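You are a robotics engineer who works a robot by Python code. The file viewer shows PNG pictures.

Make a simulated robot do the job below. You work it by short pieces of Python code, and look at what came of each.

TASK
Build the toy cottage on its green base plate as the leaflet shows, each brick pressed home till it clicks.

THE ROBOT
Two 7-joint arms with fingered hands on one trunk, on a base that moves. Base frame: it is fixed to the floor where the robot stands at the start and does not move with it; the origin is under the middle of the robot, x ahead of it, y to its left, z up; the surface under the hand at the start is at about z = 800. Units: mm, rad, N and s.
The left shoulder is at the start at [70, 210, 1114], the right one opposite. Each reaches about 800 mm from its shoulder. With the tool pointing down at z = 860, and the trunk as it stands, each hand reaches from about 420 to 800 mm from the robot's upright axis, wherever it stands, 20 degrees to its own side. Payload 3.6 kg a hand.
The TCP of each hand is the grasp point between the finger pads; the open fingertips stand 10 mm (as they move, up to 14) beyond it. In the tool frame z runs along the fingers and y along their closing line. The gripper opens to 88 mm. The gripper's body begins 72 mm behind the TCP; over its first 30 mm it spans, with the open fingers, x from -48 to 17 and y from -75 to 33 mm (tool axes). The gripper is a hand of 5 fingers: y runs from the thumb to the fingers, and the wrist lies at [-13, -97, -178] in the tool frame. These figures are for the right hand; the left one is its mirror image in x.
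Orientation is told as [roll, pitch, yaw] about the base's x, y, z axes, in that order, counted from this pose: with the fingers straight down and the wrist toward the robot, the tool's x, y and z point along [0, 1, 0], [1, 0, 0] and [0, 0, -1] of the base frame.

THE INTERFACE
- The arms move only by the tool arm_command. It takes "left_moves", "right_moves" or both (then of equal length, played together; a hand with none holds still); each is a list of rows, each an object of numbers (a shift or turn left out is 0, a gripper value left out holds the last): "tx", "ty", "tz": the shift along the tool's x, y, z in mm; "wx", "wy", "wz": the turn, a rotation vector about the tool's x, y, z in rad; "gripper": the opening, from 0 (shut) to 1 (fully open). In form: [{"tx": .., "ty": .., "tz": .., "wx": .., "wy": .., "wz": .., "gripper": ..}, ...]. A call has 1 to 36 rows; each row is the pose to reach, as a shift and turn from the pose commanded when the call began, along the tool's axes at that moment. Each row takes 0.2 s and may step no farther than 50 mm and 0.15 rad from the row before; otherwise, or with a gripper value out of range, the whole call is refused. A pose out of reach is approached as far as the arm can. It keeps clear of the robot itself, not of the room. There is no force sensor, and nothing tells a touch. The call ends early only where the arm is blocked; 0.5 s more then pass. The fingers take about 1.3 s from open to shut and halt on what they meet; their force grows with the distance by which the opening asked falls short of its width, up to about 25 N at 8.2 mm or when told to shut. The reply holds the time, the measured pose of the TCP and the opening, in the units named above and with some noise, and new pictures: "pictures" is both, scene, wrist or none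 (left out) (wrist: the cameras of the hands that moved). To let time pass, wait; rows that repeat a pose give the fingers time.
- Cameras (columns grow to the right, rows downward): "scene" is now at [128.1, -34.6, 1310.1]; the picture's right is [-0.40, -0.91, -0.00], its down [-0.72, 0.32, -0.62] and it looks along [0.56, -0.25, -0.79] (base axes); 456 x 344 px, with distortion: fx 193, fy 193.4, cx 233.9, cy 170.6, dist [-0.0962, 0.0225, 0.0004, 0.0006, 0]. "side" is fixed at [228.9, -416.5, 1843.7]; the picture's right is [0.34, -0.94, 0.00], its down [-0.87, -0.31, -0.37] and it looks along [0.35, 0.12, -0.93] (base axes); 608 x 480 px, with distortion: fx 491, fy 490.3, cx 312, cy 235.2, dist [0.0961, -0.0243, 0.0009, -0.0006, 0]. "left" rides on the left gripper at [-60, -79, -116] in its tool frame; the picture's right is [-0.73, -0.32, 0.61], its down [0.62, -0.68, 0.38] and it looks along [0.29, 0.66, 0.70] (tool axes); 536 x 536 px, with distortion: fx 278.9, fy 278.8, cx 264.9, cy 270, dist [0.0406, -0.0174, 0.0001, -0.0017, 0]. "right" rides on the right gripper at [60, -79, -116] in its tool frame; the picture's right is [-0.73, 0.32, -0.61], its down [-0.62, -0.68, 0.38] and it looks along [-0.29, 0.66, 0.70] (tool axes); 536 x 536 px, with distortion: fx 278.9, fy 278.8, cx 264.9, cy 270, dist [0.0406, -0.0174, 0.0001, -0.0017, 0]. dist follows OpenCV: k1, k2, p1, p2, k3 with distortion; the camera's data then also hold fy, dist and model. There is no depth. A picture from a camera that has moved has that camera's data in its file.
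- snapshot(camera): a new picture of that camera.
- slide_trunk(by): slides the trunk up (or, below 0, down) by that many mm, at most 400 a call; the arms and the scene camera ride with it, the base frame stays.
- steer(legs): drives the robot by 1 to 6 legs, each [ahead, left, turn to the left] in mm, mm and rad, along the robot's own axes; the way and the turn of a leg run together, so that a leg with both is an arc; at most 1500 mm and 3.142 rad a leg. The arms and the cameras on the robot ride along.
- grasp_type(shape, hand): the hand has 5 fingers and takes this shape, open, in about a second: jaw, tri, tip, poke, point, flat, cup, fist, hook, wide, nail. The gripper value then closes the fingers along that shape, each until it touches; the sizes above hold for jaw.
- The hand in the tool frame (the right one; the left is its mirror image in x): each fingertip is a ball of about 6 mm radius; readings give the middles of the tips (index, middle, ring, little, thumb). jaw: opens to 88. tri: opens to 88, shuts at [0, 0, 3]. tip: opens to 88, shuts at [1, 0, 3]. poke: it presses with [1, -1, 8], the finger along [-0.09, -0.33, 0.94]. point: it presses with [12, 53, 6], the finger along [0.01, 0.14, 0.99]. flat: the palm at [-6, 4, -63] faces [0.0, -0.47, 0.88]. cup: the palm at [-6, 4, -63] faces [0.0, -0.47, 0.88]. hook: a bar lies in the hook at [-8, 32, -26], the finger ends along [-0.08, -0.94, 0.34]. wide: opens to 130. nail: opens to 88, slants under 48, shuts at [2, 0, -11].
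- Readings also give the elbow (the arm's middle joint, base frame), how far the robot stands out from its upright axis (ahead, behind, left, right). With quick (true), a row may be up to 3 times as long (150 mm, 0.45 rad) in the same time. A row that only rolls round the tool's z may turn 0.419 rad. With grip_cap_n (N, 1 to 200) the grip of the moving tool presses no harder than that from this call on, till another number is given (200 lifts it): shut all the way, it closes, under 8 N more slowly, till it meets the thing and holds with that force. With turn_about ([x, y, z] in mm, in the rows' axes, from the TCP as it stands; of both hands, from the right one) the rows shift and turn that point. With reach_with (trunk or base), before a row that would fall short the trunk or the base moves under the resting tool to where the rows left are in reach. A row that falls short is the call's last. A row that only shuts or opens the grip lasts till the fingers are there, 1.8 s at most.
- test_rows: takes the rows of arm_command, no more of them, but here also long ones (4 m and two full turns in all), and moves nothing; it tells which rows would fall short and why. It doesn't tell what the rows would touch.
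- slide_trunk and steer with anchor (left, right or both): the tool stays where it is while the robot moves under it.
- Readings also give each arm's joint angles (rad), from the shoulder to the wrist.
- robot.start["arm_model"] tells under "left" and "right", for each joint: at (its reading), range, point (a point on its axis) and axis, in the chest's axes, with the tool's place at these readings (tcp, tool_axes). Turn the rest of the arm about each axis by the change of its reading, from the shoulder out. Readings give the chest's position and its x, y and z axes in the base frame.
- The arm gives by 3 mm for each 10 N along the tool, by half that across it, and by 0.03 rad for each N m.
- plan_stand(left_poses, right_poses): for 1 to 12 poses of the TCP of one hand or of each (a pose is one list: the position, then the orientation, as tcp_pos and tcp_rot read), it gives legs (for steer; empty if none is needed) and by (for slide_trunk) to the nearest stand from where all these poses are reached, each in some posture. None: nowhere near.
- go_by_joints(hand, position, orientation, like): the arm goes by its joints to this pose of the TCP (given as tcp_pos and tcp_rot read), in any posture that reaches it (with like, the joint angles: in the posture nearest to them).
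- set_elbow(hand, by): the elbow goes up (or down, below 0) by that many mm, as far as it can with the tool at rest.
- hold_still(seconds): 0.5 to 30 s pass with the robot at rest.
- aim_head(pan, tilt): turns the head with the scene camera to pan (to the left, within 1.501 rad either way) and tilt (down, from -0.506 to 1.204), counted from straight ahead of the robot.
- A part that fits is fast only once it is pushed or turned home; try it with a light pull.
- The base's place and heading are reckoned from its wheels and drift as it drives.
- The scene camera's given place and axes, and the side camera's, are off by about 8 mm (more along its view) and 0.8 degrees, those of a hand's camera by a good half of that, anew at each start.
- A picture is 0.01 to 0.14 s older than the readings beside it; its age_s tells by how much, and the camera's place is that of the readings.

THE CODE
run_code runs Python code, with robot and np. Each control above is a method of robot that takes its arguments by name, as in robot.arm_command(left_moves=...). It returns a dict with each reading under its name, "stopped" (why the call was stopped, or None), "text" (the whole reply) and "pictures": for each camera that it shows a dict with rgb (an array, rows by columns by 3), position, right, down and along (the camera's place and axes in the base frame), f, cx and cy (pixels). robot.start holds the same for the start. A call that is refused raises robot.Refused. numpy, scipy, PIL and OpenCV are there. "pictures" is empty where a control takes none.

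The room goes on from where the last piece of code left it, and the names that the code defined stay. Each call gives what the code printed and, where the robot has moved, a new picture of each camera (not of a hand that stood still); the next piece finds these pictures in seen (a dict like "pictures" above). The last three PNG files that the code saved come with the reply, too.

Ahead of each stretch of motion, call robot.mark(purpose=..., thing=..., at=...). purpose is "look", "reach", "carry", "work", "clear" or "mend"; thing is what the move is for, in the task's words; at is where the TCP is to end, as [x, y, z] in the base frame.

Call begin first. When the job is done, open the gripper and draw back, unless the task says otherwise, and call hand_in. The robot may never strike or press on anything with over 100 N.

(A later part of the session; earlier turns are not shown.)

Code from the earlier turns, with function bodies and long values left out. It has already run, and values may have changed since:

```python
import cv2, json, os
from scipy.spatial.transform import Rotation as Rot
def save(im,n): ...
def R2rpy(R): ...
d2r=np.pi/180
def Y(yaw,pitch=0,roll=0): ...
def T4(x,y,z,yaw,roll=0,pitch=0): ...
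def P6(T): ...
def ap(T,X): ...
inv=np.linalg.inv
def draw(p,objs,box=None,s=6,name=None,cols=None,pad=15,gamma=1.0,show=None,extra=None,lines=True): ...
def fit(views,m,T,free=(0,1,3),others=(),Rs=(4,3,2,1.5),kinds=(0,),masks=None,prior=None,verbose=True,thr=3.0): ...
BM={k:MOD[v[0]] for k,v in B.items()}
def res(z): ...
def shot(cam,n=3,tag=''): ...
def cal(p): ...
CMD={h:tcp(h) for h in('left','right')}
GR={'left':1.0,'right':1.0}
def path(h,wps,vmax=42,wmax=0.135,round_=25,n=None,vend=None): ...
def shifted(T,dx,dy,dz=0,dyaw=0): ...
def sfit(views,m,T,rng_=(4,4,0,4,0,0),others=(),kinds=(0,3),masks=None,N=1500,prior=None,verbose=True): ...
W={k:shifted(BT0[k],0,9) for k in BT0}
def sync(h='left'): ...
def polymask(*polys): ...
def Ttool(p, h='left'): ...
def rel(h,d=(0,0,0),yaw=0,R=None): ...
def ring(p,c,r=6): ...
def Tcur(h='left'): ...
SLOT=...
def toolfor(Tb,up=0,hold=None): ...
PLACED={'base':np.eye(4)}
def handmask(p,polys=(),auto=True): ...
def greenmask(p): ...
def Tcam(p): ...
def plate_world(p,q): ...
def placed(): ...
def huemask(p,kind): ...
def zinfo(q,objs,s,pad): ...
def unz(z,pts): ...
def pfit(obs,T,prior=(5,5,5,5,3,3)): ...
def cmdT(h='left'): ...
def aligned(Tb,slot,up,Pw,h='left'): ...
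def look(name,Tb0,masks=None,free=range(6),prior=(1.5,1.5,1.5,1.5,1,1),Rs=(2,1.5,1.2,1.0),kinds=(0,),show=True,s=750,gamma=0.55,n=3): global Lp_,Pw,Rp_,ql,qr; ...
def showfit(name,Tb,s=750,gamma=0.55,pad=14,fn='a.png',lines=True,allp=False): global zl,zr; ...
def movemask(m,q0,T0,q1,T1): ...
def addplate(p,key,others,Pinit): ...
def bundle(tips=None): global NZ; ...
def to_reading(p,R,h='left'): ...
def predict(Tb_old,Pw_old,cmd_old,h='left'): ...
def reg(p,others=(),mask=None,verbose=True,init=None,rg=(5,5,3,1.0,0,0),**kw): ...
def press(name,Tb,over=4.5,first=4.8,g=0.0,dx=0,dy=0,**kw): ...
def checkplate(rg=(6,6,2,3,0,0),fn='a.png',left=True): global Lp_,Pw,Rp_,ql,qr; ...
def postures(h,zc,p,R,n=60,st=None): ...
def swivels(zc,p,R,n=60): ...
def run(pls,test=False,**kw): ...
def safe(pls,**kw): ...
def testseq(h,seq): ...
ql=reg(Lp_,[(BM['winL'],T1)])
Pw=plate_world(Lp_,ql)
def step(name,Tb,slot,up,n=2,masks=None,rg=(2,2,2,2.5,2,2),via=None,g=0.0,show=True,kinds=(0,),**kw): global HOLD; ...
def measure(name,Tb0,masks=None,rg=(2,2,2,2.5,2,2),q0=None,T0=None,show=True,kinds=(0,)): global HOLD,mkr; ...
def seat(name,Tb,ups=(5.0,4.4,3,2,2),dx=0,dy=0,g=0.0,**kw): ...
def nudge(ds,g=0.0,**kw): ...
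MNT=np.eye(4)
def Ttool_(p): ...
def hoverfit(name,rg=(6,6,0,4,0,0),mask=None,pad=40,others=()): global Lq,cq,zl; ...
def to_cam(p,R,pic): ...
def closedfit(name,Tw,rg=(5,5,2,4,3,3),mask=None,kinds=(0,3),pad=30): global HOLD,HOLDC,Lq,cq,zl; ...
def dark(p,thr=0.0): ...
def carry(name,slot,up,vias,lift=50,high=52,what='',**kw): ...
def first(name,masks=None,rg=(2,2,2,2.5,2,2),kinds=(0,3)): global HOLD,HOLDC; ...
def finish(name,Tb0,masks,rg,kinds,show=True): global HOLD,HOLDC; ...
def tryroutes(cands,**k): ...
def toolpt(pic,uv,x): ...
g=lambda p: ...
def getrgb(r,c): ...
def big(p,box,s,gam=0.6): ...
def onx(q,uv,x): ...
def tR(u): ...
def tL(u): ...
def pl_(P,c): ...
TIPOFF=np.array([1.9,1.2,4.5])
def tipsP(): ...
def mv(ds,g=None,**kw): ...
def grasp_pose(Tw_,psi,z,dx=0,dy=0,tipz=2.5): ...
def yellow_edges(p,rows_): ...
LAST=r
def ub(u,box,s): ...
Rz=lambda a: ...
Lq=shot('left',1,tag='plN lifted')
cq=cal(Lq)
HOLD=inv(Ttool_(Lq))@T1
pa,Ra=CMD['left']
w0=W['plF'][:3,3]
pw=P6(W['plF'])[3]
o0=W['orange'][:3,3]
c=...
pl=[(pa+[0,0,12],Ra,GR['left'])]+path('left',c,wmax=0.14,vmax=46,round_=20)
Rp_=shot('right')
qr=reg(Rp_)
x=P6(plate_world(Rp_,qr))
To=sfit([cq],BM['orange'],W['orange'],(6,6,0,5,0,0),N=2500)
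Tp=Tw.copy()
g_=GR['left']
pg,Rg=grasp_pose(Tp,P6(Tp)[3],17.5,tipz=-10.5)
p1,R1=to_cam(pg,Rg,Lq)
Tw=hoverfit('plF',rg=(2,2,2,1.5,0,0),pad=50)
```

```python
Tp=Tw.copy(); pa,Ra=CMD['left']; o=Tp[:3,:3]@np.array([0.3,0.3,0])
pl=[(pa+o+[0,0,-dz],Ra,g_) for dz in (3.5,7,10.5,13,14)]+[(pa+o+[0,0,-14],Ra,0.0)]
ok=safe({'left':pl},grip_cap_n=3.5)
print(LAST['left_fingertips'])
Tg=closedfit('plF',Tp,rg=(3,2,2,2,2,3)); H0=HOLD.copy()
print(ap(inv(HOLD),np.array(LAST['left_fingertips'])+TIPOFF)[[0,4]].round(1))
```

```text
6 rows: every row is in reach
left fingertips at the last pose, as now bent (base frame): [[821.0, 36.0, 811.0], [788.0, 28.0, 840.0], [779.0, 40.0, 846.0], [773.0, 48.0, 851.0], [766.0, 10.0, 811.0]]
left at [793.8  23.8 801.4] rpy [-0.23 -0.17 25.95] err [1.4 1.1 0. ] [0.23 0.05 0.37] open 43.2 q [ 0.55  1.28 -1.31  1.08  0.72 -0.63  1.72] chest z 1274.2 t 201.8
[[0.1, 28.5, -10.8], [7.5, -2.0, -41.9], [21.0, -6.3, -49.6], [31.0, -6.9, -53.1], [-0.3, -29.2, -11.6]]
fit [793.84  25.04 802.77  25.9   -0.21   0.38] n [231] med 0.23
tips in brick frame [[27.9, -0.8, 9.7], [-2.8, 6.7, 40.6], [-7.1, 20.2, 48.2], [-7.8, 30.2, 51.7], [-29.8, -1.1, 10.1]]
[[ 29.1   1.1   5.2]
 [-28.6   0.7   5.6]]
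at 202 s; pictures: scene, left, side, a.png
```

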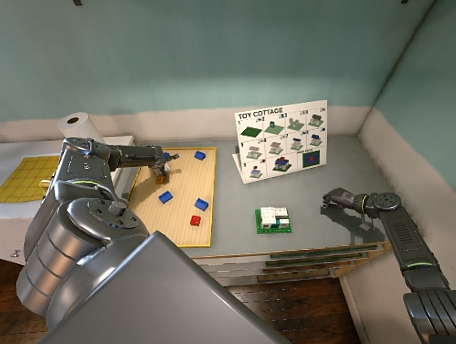

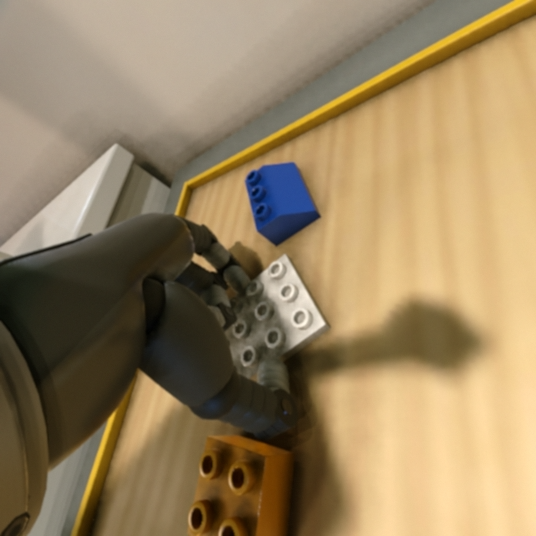

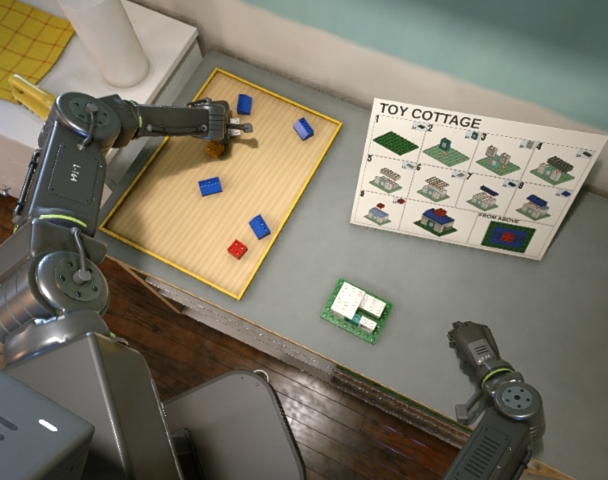

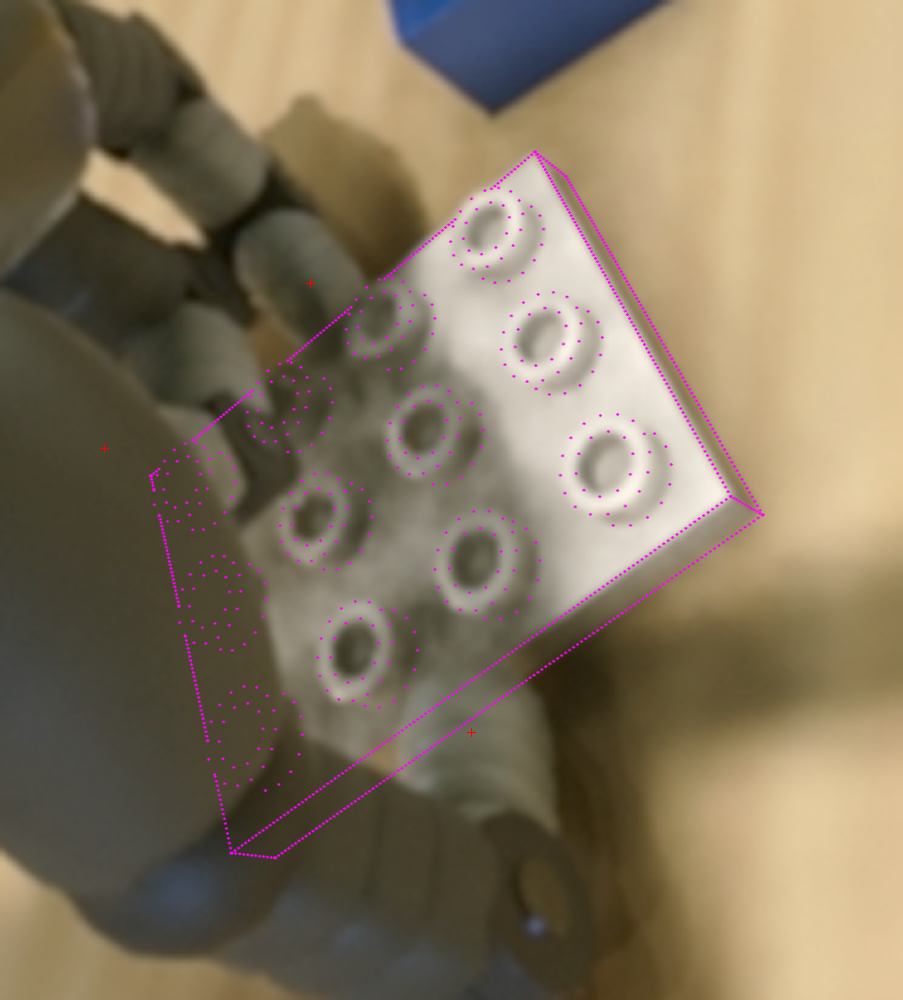

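```python
d=W['orange'][:3,3]-Tg[:3,3]; d[2]=0; pa,Ra=CMD['left']; print(d)
robot.mark(purpose='carry',thing='second white 3x4 roof plate',at=[float(v) for v in pa+d+[0,0,29]])
pl=[(pa+d*f+[0,0,z],Ra,0.0) for f,z in ((0,7),(0,17),(0,30),(0.04,40),(0.35,42),(0.75,41),(1,38),(1,33))]
ok=safe({'left':pl})
print(LAST['left_fingertips'])
Lq=shot('left',1,tag='plF lifted'); cq=cal(Lq); save(big(Lq,(170,200,400,440),4.5,0.8),'b.png')
T0_=Ttool_(Lq)@H0@T4(0,0,-3,0,6,0)
T1=sfit([cq],BM['plF'],T0_,(3,3,4,3,9,4),N=6000); print(P6(inv(H0)@inv(Ttool_(Lq))@T1).round(2))
print(ap(inv(T1)@Ttool_(Lq),np.array(LAST['left_fingertips'])+TIPOFF)[[0,4]].round(1))
draw(cq,[(BM['plF'],T1)],s=1000,name='a.png',gamma=0.7,pad=30);
```

```text
[-69.06499861   0.15305406   0.        ]
8 rows: every row is in reach
left fingertips at the last pose, as now bent (base frame): [[750.0, 35.0, 845.0], [718.0, 28.0, 875.0], [709.0, 40.0, 882.0], [704.0, 48.0, 886.0], [698.0, 11.0, 844.0]]
left at [724.5  23.3 834.4] rpy [-0.4  -0.23 25.78] err [1.1 0.5 0. ] [ 0.1  -0.08  0.2 ] open 41.7 q [ 0.45  1.51 -1.32  1.55  0.52 -0.77  2.06] chest z 1274.2 t 203.9
[[-0.2, 26.6, -9.9], [7.4, -3.5, -46.5], [21.1, -4.8, -52.1], [29.9, -5.9, -57.2], [0.1, -26.8, -11.2]]
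fit [725.31  26.05 831.39  27.47  10.34   0.83] n [238] med 0.32
[ 1.05  0.9  -4.9   1.44 10.59  0.71]
[[ 26.1   1.    9.5]
 [-27.3   2.7   9.5]]
at 204 s; pictures: scene, left, side, b.png, a.png
```

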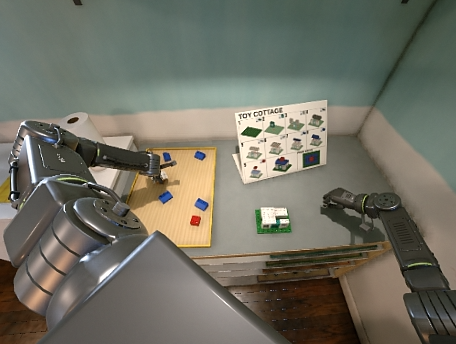

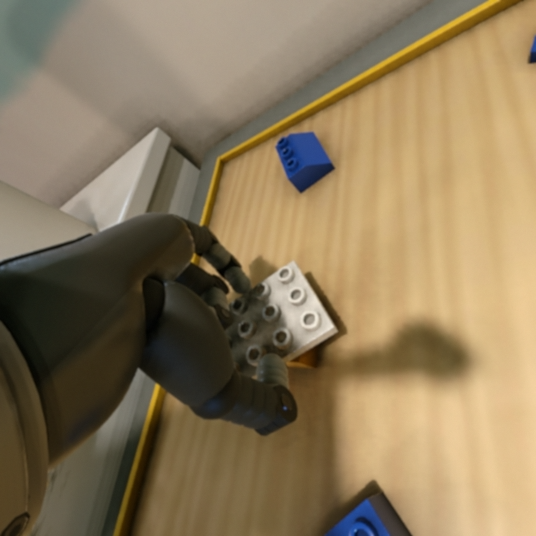

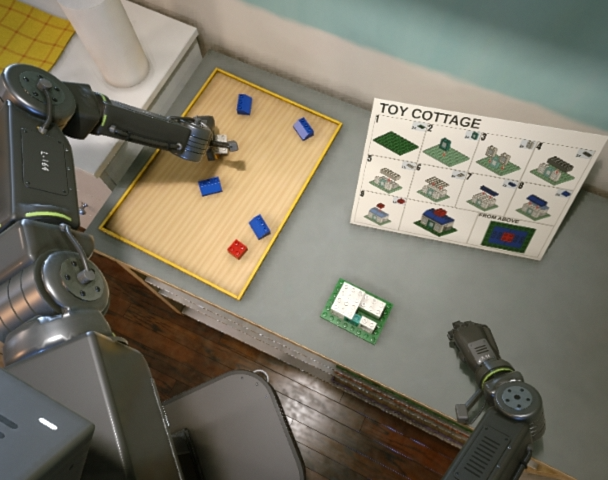

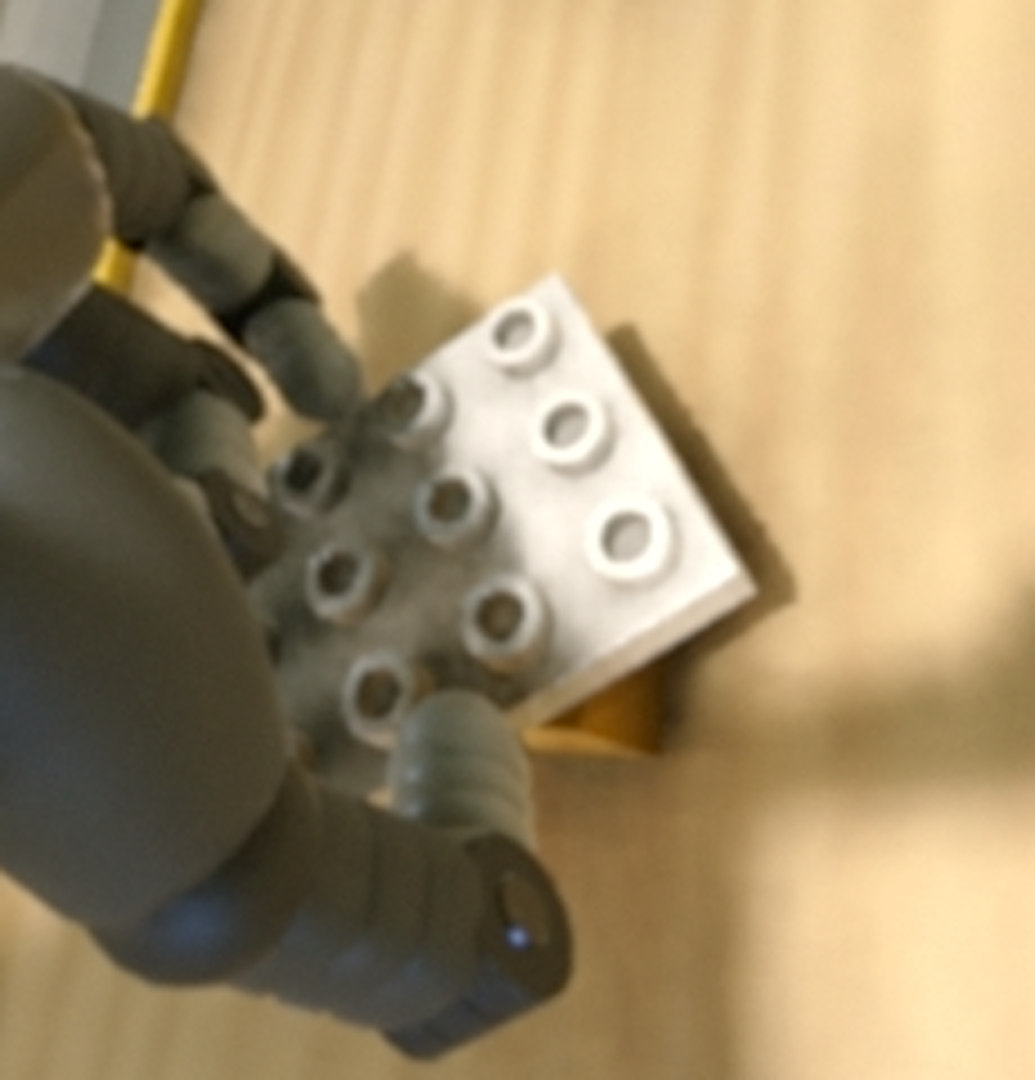

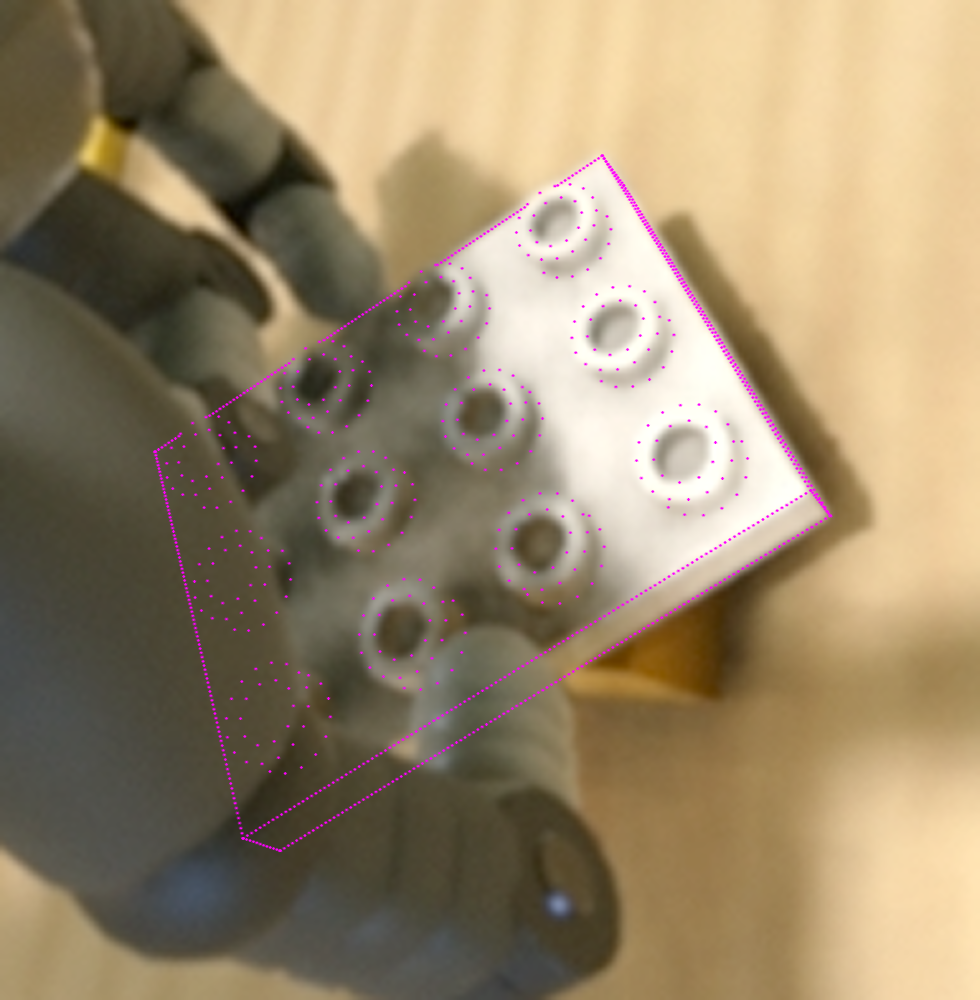

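```python
Lq=shot('left',3,tag='plF hang'); cq=cal(Lq)
T1=fit([cq],BM['plF'],T1,free=range(6),Rs=(1.5,1.2),kinds=(0,3)); A1=inv(Tcam(cq))@T1; img1=Lq['rgb'].copy()
r=robot.hold_still(seconds=1.0); LAST=r; print(r['clock'] if 'clock' in r else '', LAST['left_opening'],LAST['left_fingertips'])
Lq=shot('left',3,tag='plF hang'); cq=cal(Lq)
T2=fit([cq],BM['plF'],Tcam(cq)@A1,free=range(6),Rs=(2,1.5,1.2),kinds=(0,3)); A2=inv(Tcam(cq))@T2
print('change',P6(inv(A1)@A2).round(2))
d_=np.abs(Lq['rgb'].astype(int)-img1).sum(2)[230:400,220:360]; save(cv2.resize(np.clip(d_*3,0,255).astype(np.uint8),None,fx=5,fy=5)[...,None].repeat(3,2),'a.png')
```

```text
fit [725.27  26.03 831.42  27.49  10.26   0.9 ] n [235] med 0.33
204.9 41.7 [[-0.2, 26.6, -9.9], [7.4, -3.5, -46.5], [21.1, -4.8, -52.1], [29.9, -5.9, -57.2], [0.1, -26.8, -11.2]]
fit [724.97  26.05 831.22  27.47  10.3    0.94] n [236] med 0.32
change [ 0.04  0.01 -0.05 -0.01  0.   -0.01]
at 205 s; pictures: scene, side, a.png
```

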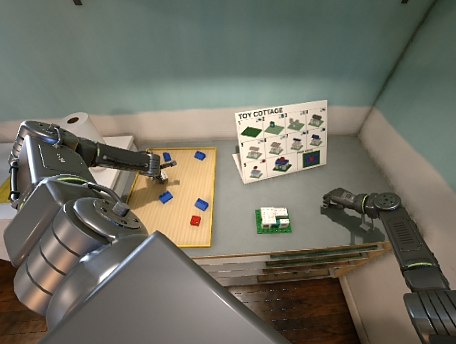

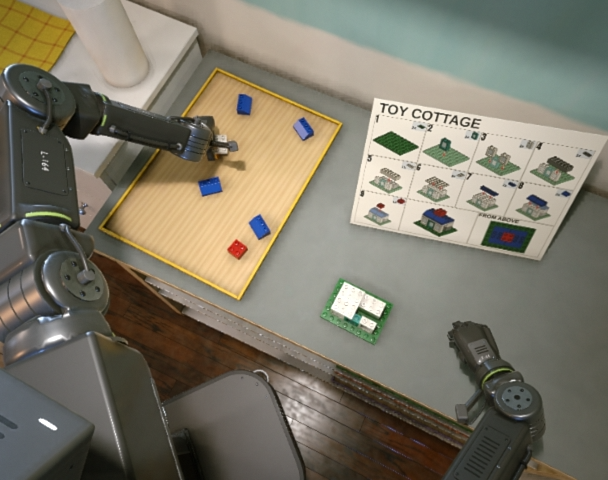

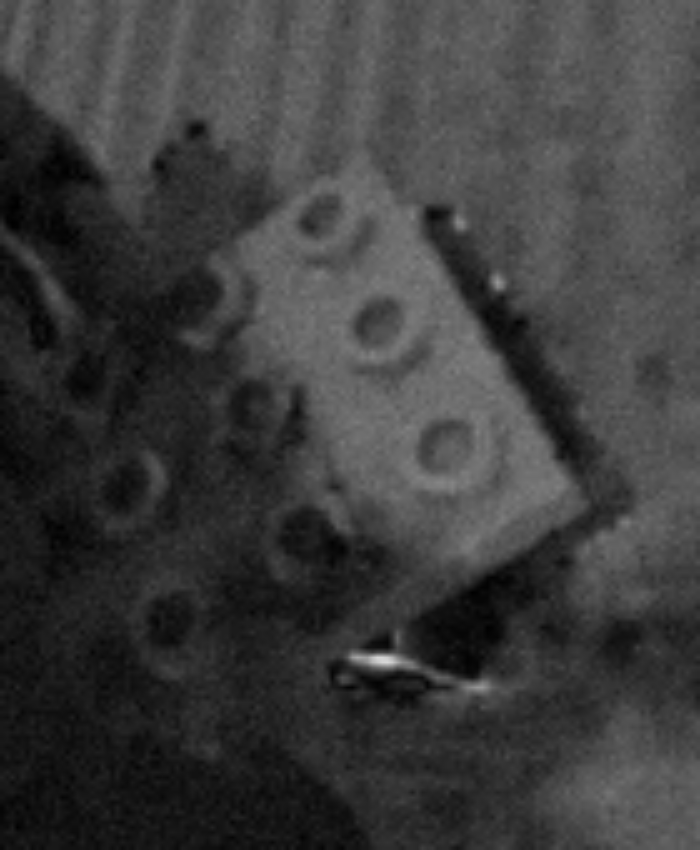

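```python
W['base']=T4(476.0,-421.7,796.3,-96.95)
HOLD=inv(Ttool_(Lq))@T2; HOLDC=inv(MNT)@HOLD
SLOT['plF']=T4(24,0,44.8,0)
pt_,Rt=toolfor(W['base']@shifted(SLOT['plF'],4.5,0),15); print(pt_.round(1),(R2rpy(Rt)/d2r).round(1))
pa,Ra=CMD['left']
cands=[[(pa+[-5,-30,28],Y(18)),(np.array([660,-180,z]),Y(-35)),(np.array([560,-380,z]),Y(-80,0,-6)),(pt_+[12,0,16],Rt),(pt_,Rt)] for z in (868,880)]
tryroutes(cands,wmax=0.125)
```

```text
[ 471.7 -448.2  860. ] [-10.6  -1.4 -98.2]
0 20 every row is in reach
1 20 every row is in reach
at 205 s; pictures: scene, side
```

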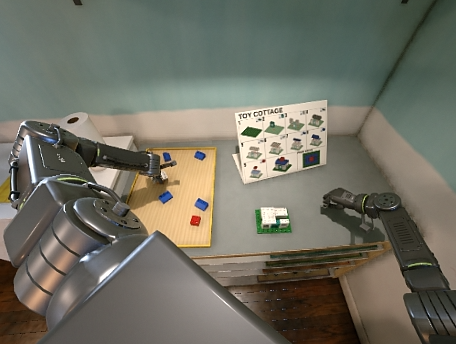

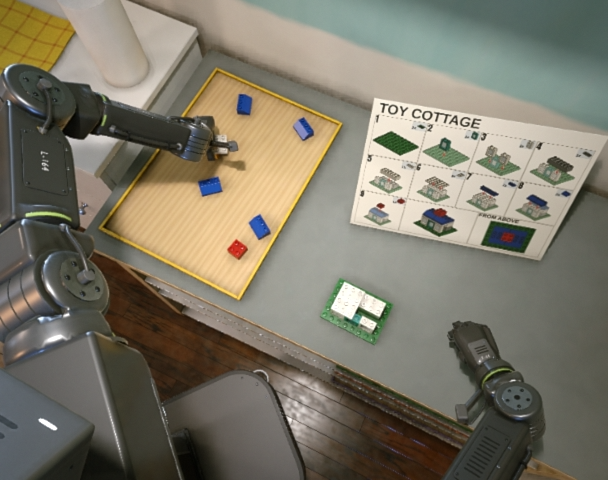

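```python
robot.mark(purpose='carry',thing='second white 3x4 roof plate',at=[float(v) for v in pt_-[0,0,11]])
ok=safe({'left':path('left',cands[0],wmax=0.125)})
print(LAST['left_fingertips'])
if ok:
    Tb=first('plF',rg=(2,2,2,2.5,4,2)); print(P6(Tb).round(2)); print(ap(inv(Tb),tipsP())[[0,4]].round(1), tipsP()[[0,4]].round(1))
```

```text
20 rows: every row is in reach
left fingertips at the last pose, as now bent (base frame): [[472.0, -475.0, 867.0], [489.0, -447.0, 900.0], [504.0, -447.0, 904.0], [514.0, -447.0, 907.0], [480.0, -422.0, 867.0]]
left at [ 474.2 -449.   858.2] rpy [-10.43  -1.43 -98.09] err [ 2.5 -0.8 -1.8] [-0.01 -0.15  0.15] open 41.9 q [ 0.96  0.79 -1.5   1.58  1.45 -0.57 -0.23] chest z 1277.4 t 210.0
[[-0.2, 26.6, -9.9], [7.4, -3.5, -46.5], [21.1, -4.8, -52.1], [29.9, -5.9, -57.2], [0.1, -26.8, -11.2]]
reg left [ 0.01  0.01 -0.01 -0.    0.   -0.  ] n 828 med 0.3
reg right [ 0.01 -0.01  0.    0.    0.   -0.  ] n 1266 med 0.22
plate [ 474.87 -421.46  796.47  -96.71   -0.06    0.47] [ 476.23 -421.42  796.    -96.93    0.32   -0.  ]
rigid [28.09  2.2  56.84 -0.05  0.28 -0.41]
fit [28.18  2.46 56.07 -0.25  2.37 -0.25] n [226, 281] med 0.28
tips [[-0.2, 26.6, -9.9], [7.4, -3.5, -46.5], [0.1, -26.8, -11.2]] reg tilt [-0.06  0.47]
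split 756
[28.18  2.46 56.07 -0.25  2.37 -0.25]
[[ 26.    1.2  10.4]
 [-27.4   2.7  10. ]] [[54.1  3.1 66.6]
 [ 0.7  4.9 66.1]]
at 210 s; pictures: scene, left, side, a.png
```

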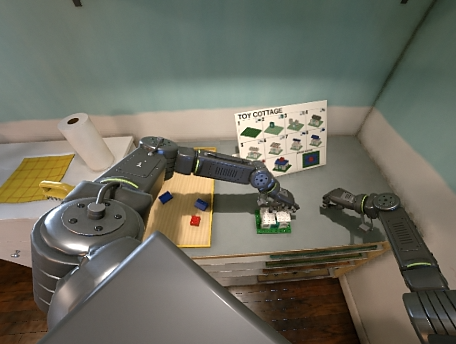

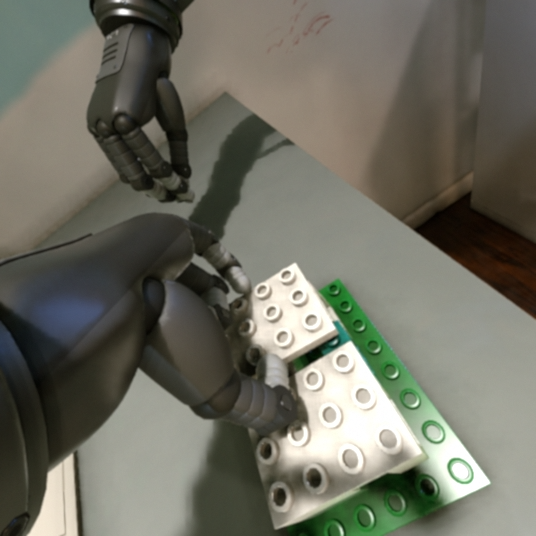

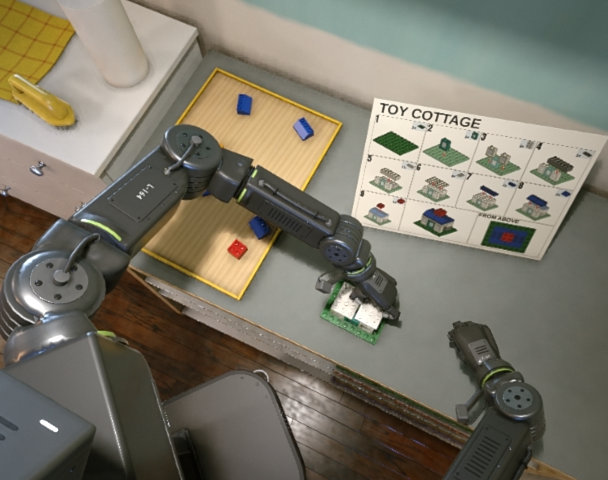

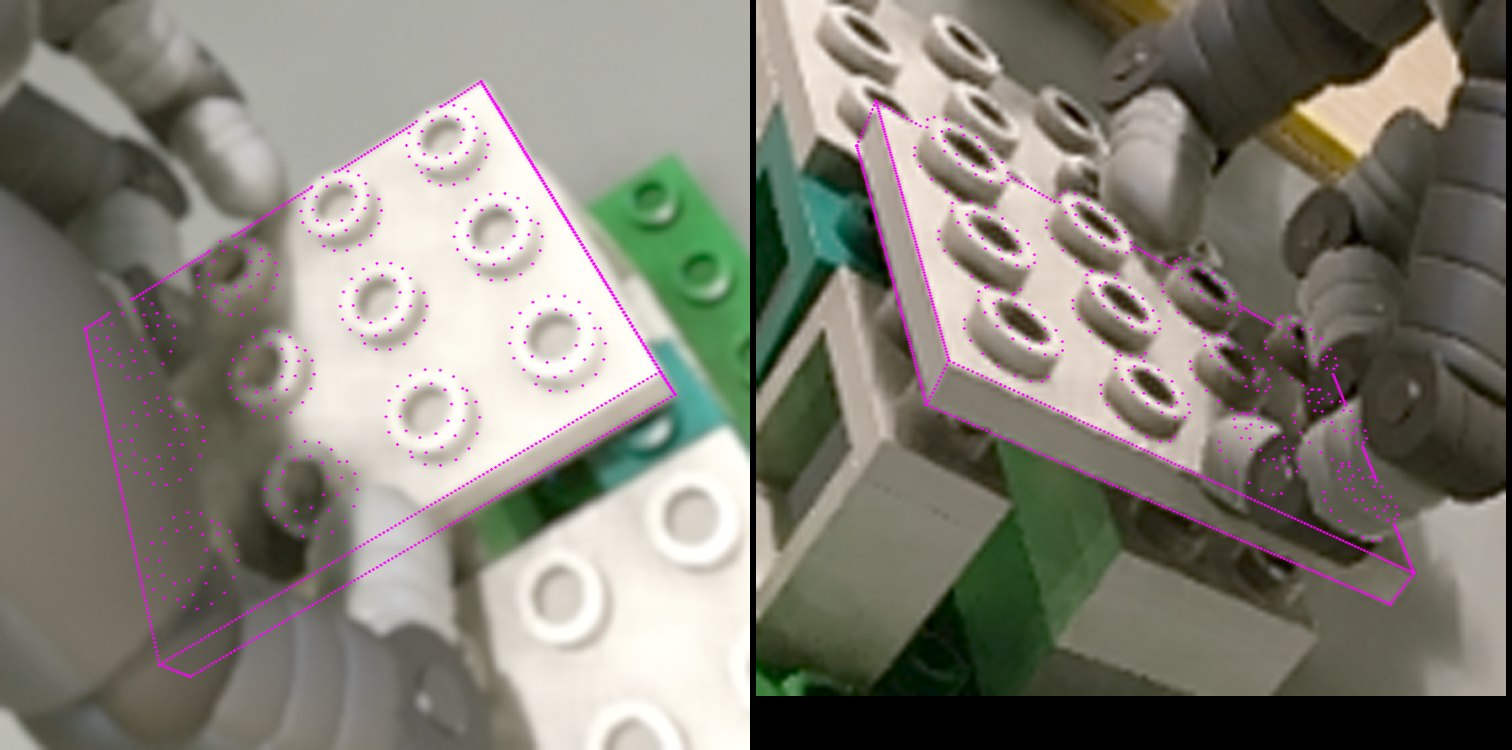

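```python
sl=shifted(SLOT['plF'],5.3,-1.8)
pa,Ra=aligned(Tb,sl,7.0,Pw); pb,Rb=aligned(Tb,sl,4.3,Pw); ex=Pw[:3,0]
ok=safe({'left':[(pa,Ra,0.0),(pb,Rb,0.0),(pb,Rb,0.0),(pb+ex*0.5,Rb,47.3/88)]})
Tb=measure('plF',shifted(sl,0,0,4),rg=(2,2,2,2.5,3,3),kinds=(0,3))
print(P6(Tb).round(2)); print(ap(inv(Tb),tipsP())[[0,4]].round(1), tipsP()[[0,4]].round(1))
```

```text
4 rows: every row is in reach
left fingertips at the last pose, as now bent (base frame): [[468.0, -477.0, 860.0], [487.0, -448.0, 893.0], [502.0, -448.0, 896.0], [512.0, -449.0, 899.0], [476.0, -423.0, 860.0]]
left at [ 470.  -449.3  850.7] rpy [-12.89  -0.97 -97.63] err [ 2.4  0.1 -2.4] [ 0.26 -0.1   0.29] open 46.8 q [ 0.94  0.76 -1.49  1.54  1.52 -0.58 -0.27] chest z 1277.4 t 212.0
reg left [-0.    0.02 -0.   -0.01  0.    0.01] n 706 med 0.35
reg right [ 0.06 -0.04  0.03  0.01  0.02  0.  ] n 1212 med 0.21
plate [ 475.08 -420.91  796.68  -96.92    0.17    0.43] [ 475.87 -421.27  795.55  -96.95    0.33    0.02]
fit [29.24 -2.15 49.2  -0.12 -0.86 -0.07] n [256, 279] med 0.28
by rigid hold [30.1 -0.3 49.5  0.3 -0.4  0.2] tips [[0.1, 29.3, -9.8], [6.9, -3.1, -40.5], [-0.1, -30.0, -11.1]]
split 752
[29.24 -2.15 49.2  -0.12 -0.86 -0.07]
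[[ 29.4   1.9   9. ]
 [-29.9   2.7   9.1]] [[58.7 -0.1 58.3]
 [-0.7  0.7 58.2]]
at 212 s; pictures: scene, left, side, a.png
```

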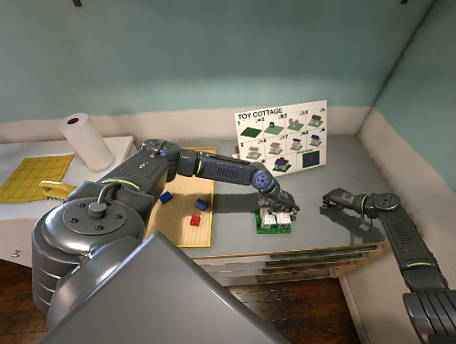

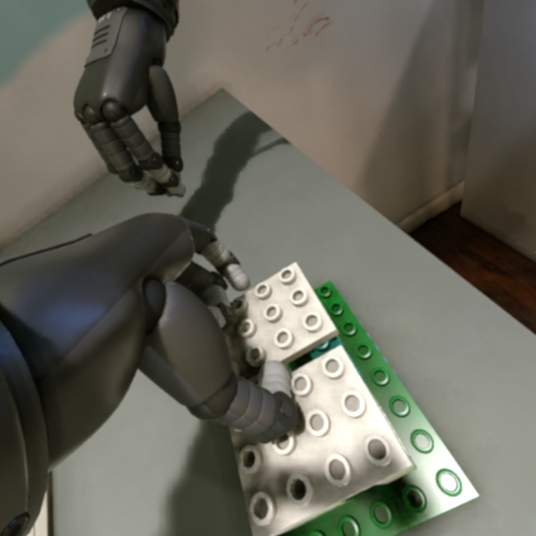

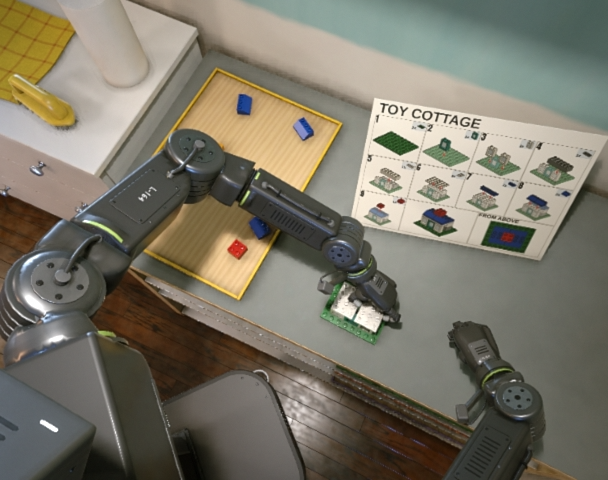

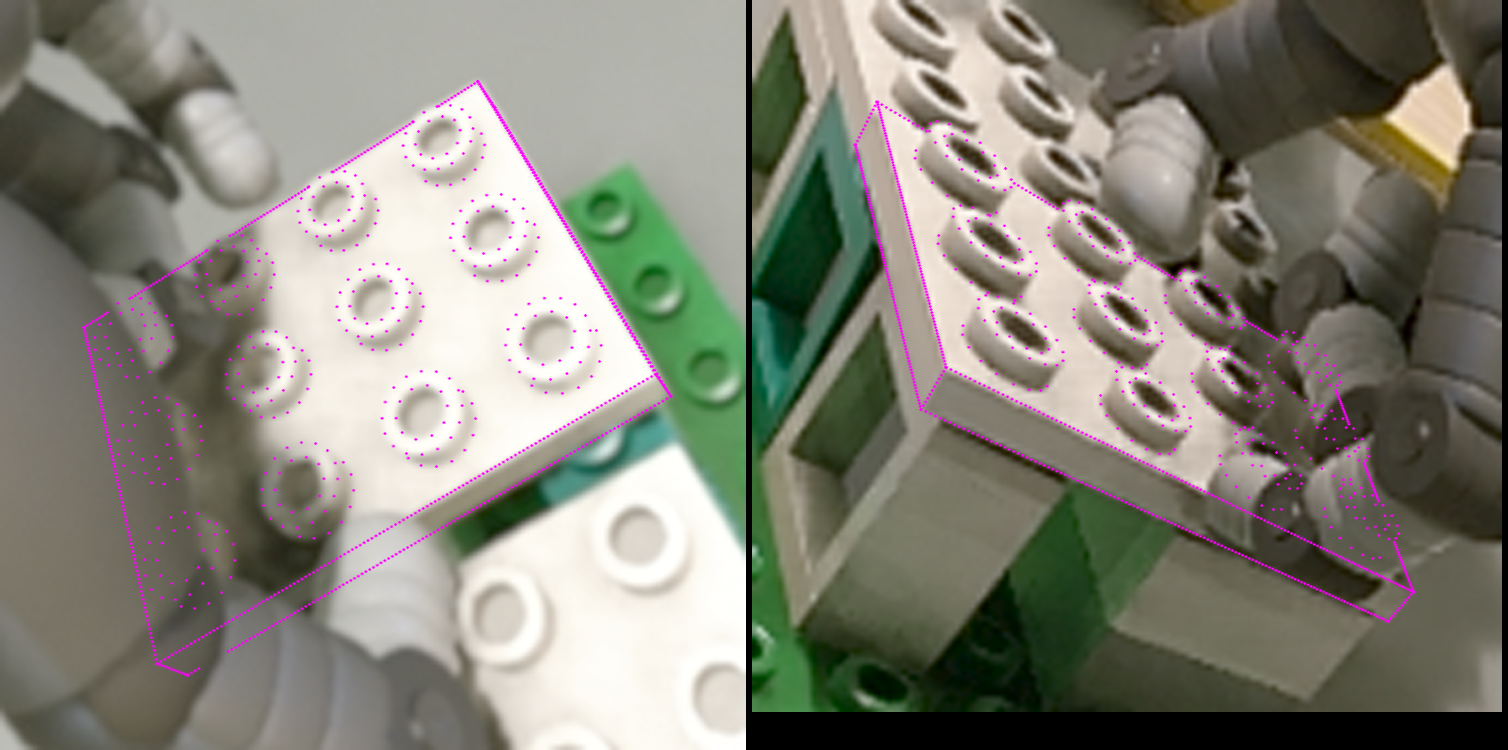

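```python
robot.mark(purpose='work',thing='second white 3x4 roof plate',at=[473,-445,850])
Tt=Tcam(ql)@inv(MNT); off=np.array([-1.5,-0.5,-11.6])+TIPOFF
def tool_to(Rp,pp,off):
    """command for tool orientation Rp (plate frame) with the tips' middle at pp (plate frame)"""
    T=np.eye(4); T[:3,:3]=Rp; T[:3,3]=np.array(pp,float)-Rp@off
    D=Pw@T@inv(Tcam(ql)@inv(MNT))@inv(Pw)@cmdT(); return D[:3,3],D[:3,:3]
Rp=Y(0)
p2,R2=tool_to(Rp,[29.24,-2.15,68.5],off); pa,Ra=CMD['left']; print(p2.round(1),(R2rpy(R2)/d2r).round(1))
def slerp(Ra,Rb,t): return Rot.from_rotvec(t*Rot.from_matrix(Rb@Ra.T).as_rotvec()).as_matrix()@Ra
pl=[(pa+[0,0,8],Ra,47.3/88),(0.5*(pa+p2)+[0,0,8],slerp(Ra,R2,0.45),40/88),(p2+[0,0,2],slerp(Ra,R2,0.9),27/88),(p2,R2,18/88),(p2,R2,18/88)]
ok=safe({'left':pl})
Tb=measure('plF',Tb,rg=(2,2,1,2,1,1),kinds=(0,3))
print(P6(Tb).round(2)); print(ap(inv(Tb),tipsP())[[0,4]].round(1), tipsP()[[0,4]].round(1))
```

```text
[ 467.  -449.8  861.3] [  0.1   0.1 -97.3]
5 rows: every row is in reach
left fingertips at the last pose, as now bent (base frame): [[465.0, -479.0, 868.0], [476.0, -448.0, 899.0], [490.0, -448.0, 906.0], [500.0, -448.0, 912.0], [473.0, -420.0, 869.0]]
left at [ 467.1 -449.7  858.1] rpy [  0.23   0.11 -97.29] err [ 0.1  0.1 -3.2] [-0.   -0.12 -0.01] open 21.4 q [ 0.97  0.79 -1.55  1.72  0.96 -0.6   0.17] chest z 1277.9 t 213.6
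reg left [-0.   -0.01  0.    0.   -0.   -0.  ] n 962 med 0.33
reg right [ 0.03 -0.01 -0.    0.    0.01  0.  ] n 1208 med 0.22
plate [ 476.43 -421.41  796.98  -96.92   -0.07    0.07] [ 475.78 -421.41  795.74  -96.98    0.41   -0.05]
fit [29.3  -2.14 49.32 -0.   -0.69  0.29] n [213, 292] med 0.25
by rigid hold [29.9 -5.4 56.1  0.5 12.5  1.2] tips [[-2.5, 16.4, -9.9], [7.3, -2.3, -38.9], [-2.2, -17.6, -10.8]]
split 683
[29.3  -2.14 49.32 -0.   -0.69  0.29]
[[ 16.9  -3.4  16.9]
 [-17.1  -2.9  17.6]] [[46.3 -5.3 66.1]
 [12.3 -4.8 67.1]]
at 214 s; pictures: scene, left, side, a.png
```

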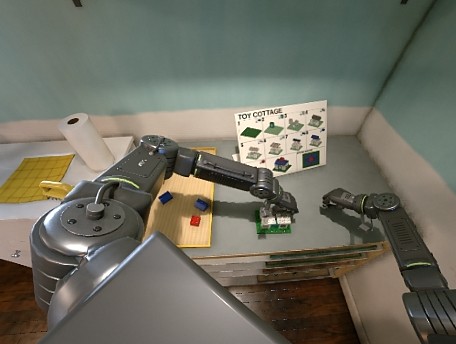

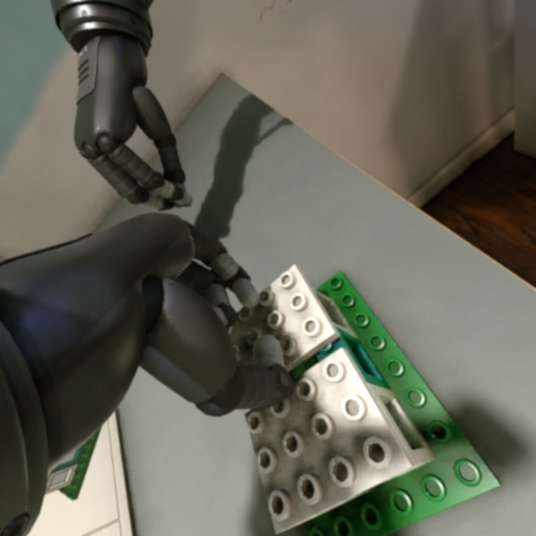

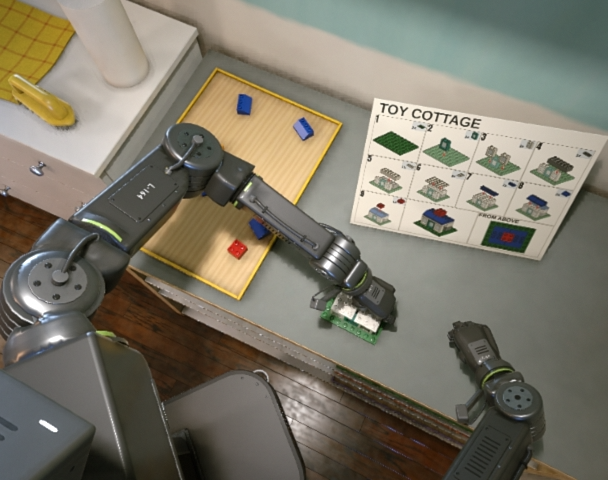

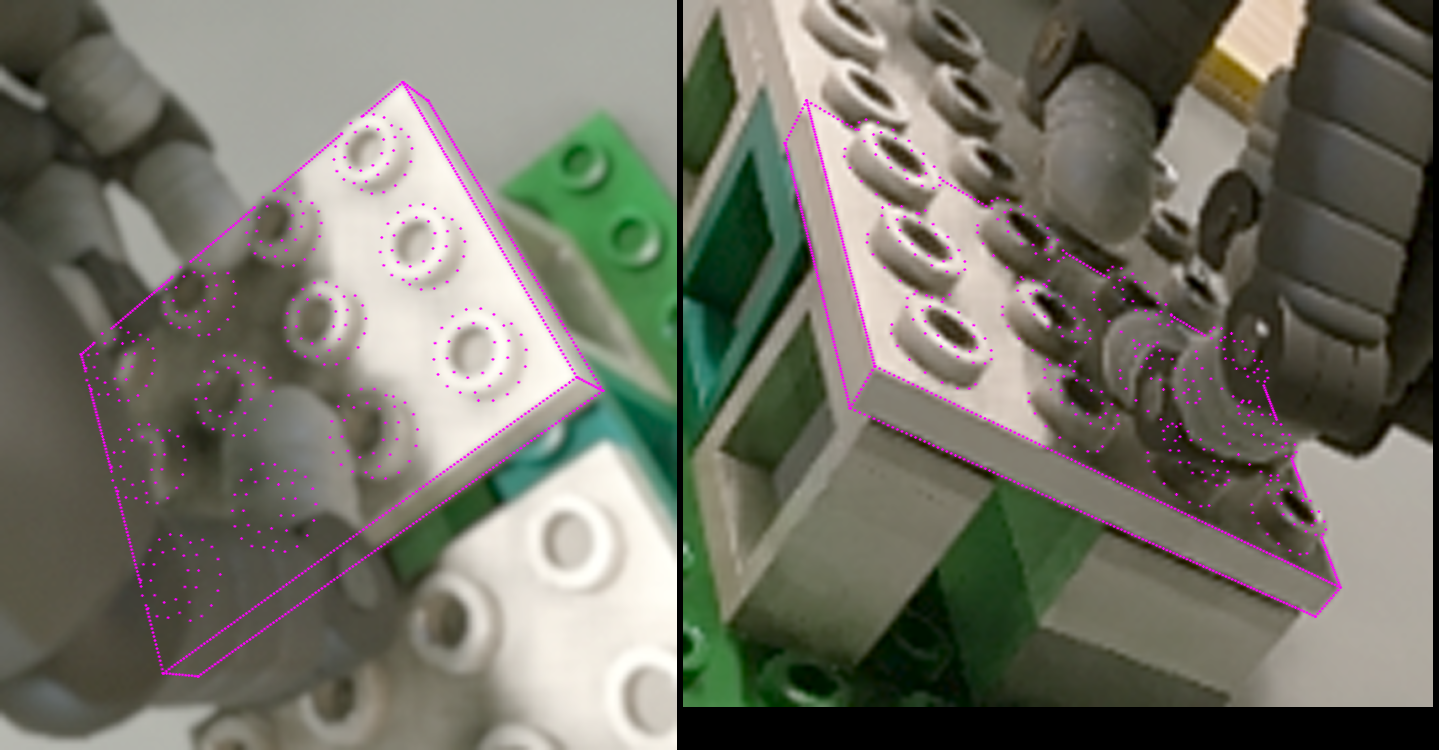

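```python
ok=mv([(0,3.1,-1.0),(0,3.1,-2.6),(-2,3.9,-2.6),(-4.0,4.7,-2.6),(-4.0,4.7,-2.6)])
Tb=measure('plF',shifted(Tb,-3,1),rg=(3,2.5,1,2.5,1,1),kinds=(0,3))
print(P6(Tb).round(2)); print(ap(inv(Tb),tipsP())[[0,4]].round(1), tipsP()[[0,4]].round(1))
```

```text
5 rows: every row is in reach
left fingertips at the last pose, as now bent (base frame): [[470.0, -462.0, 865.0], [482.0, -445.0, 894.0], [497.0, -444.0, 901.0], [506.0, -444.0, 908.0], [474.0, -430.0, 866.0]]
left at [ 474.7 -446.4  855.4] rpy [  0.23   0.11 -97.29] err [ 2.6 -0.  -3.3] [-0.   -0.12 -0.01] open 17.3 q [ 0.97  0.79 -1.56  1.7   0.99 -0.59  0.14] chest z 1277.9 t 214.8
reg left [ 0.03  0.01 -0.02 -0.    0.01 -0.  ] n 969 med 0.37
reg right [ 0.04 -0.02  0.02  0.01  0.01 -0.  ] n 1227 med 0.22
plate [ 474.68 -422.32  798.25  -96.89   -0.29    0.51] [ 475.82 -421.3   795.65  -96.98    0.36   -0.05]
fit [29.29 -2.11 49.31 -0.14 -0.56 -0.21] n [228, 283] med 0.29
by rigid hold [23.7  6.4 45.6 -0.  -0.5 -0.2] tips [[-1.7, 14.6, -9.9], [6.6, -3.0, -40.6], [-2.4, -16.5, -11.3]]
split 691
[29.29 -2.11 49.31 -0.14 -0.56 -0.21]
[[ 11.5   2.2  14.4]
 [-19.6   1.6  15.6]] [[40.8  0.2 63.7]
 [ 9.7 -0.3 64.9]]
at 215 s; pictures: scene, left, side, a.png
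```

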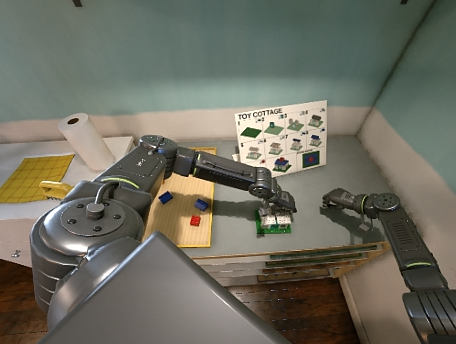

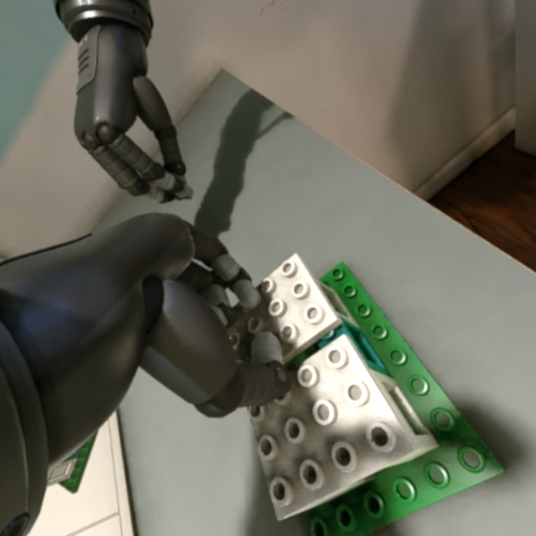

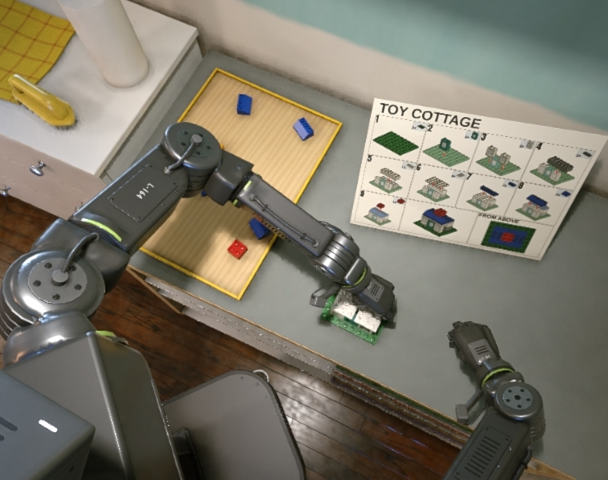

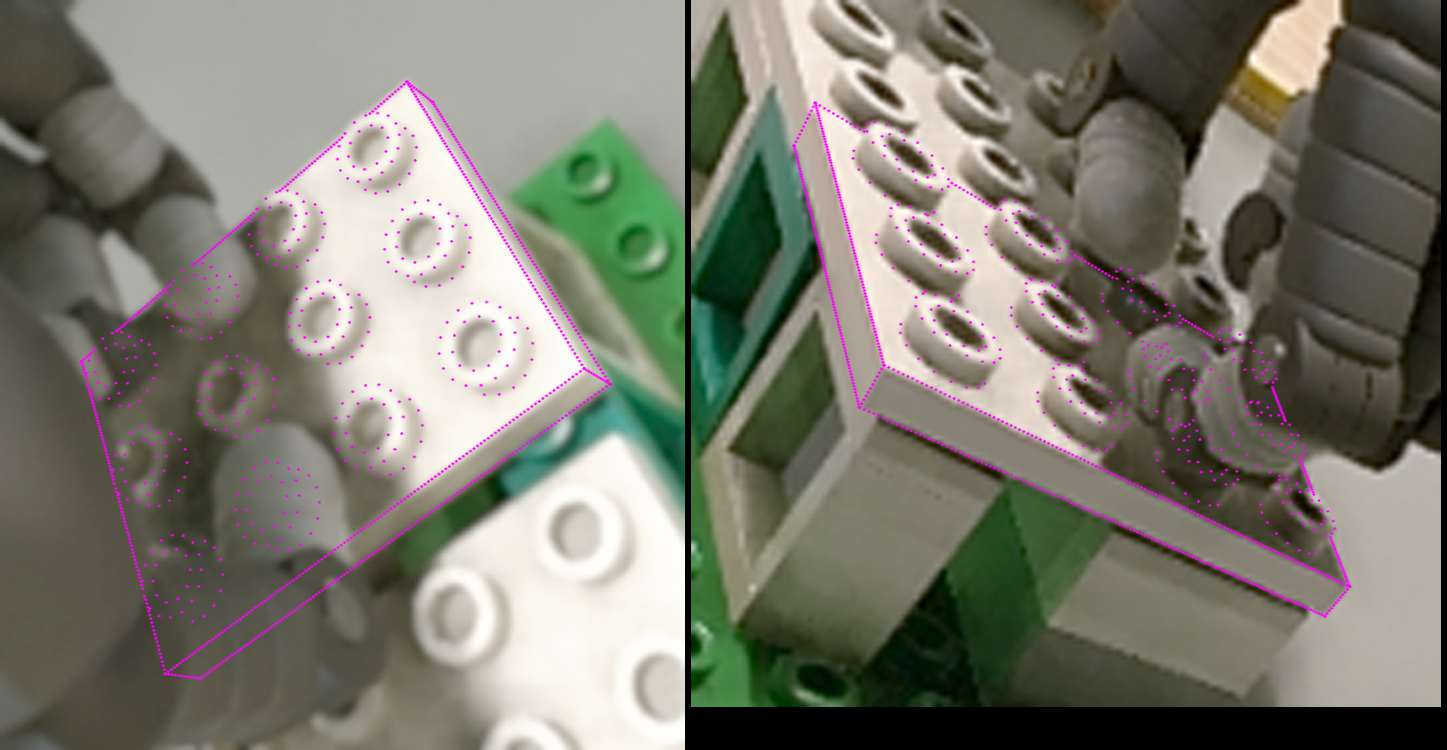

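```python
ok=mv([(0,0,-1.8),(-2.2,0,-1.8),(-4.4,0,-1.8),(-4.4,0,-1.8)])
Tb=measure('plF',shifted(Tb,-3,1),rg=(3,2.5,1,2.5,1,1),kinds=(0,3))
print(P6(Tb).round(2)); print(ap(inv(Tb),tipsP())[[0,4]].round(1), tipsP()[[0,4]].round(1))
```

```text
4 rows: every row is in reach
left fingertips at the last pose, as now bent (base frame): [[471.0, -457.0, 864.0], [482.0, -440.0, 894.0], [496.0, -439.0, 901.0], [505.0, -439.0, 906.0], [475.0, -426.0, 865.0]]
left at [ 474.3 -442.6  853.9] rpy [  0.23   0.11 -97.29] err [ 1.6 -0.6 -3. ] [-0.   -0.12 -0.01] open 17.9 q [ 0.97  0.8  -1.56  1.71  0.99 -0.58  0.14] chest z 1277.9 t 215.8
reg left [ 0.01 -0.   -0.   -0.    0.   -0.  ] n 977 med 0.35
reg right [ 0.02 -0.02  0.    0.01  0.01 -0.  ] n 1251 med 0.21
plate [ 476.01 -421.96  796.25  -96.8    -0.06    0.55] [ 475.86 -421.38  795.69  -96.99    0.35   -0.03]
fit [28.74 -1.87 49.4   0.18 -0.43 -0.78] n [225, 294] med 0.28
by rigid hold [26.  -4.1 49.8 -0.2 -0.8 -0.3] tips [[-1.7, 14.6, -9.9], [6.6, -3.0, -40.6], [-1.2, -14.9, -12.5]]
split 691
[28.74 -1.87 49.4   0.18 -0.43 -0.78]
[[  8.    2.3  13.3]
 [-21.5   3.2  16.1]] [[36.5  0.6 62.8]
 [ 7.   1.3 65.2]]
at 216 s; pictures: scene, left, side, a.png
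```

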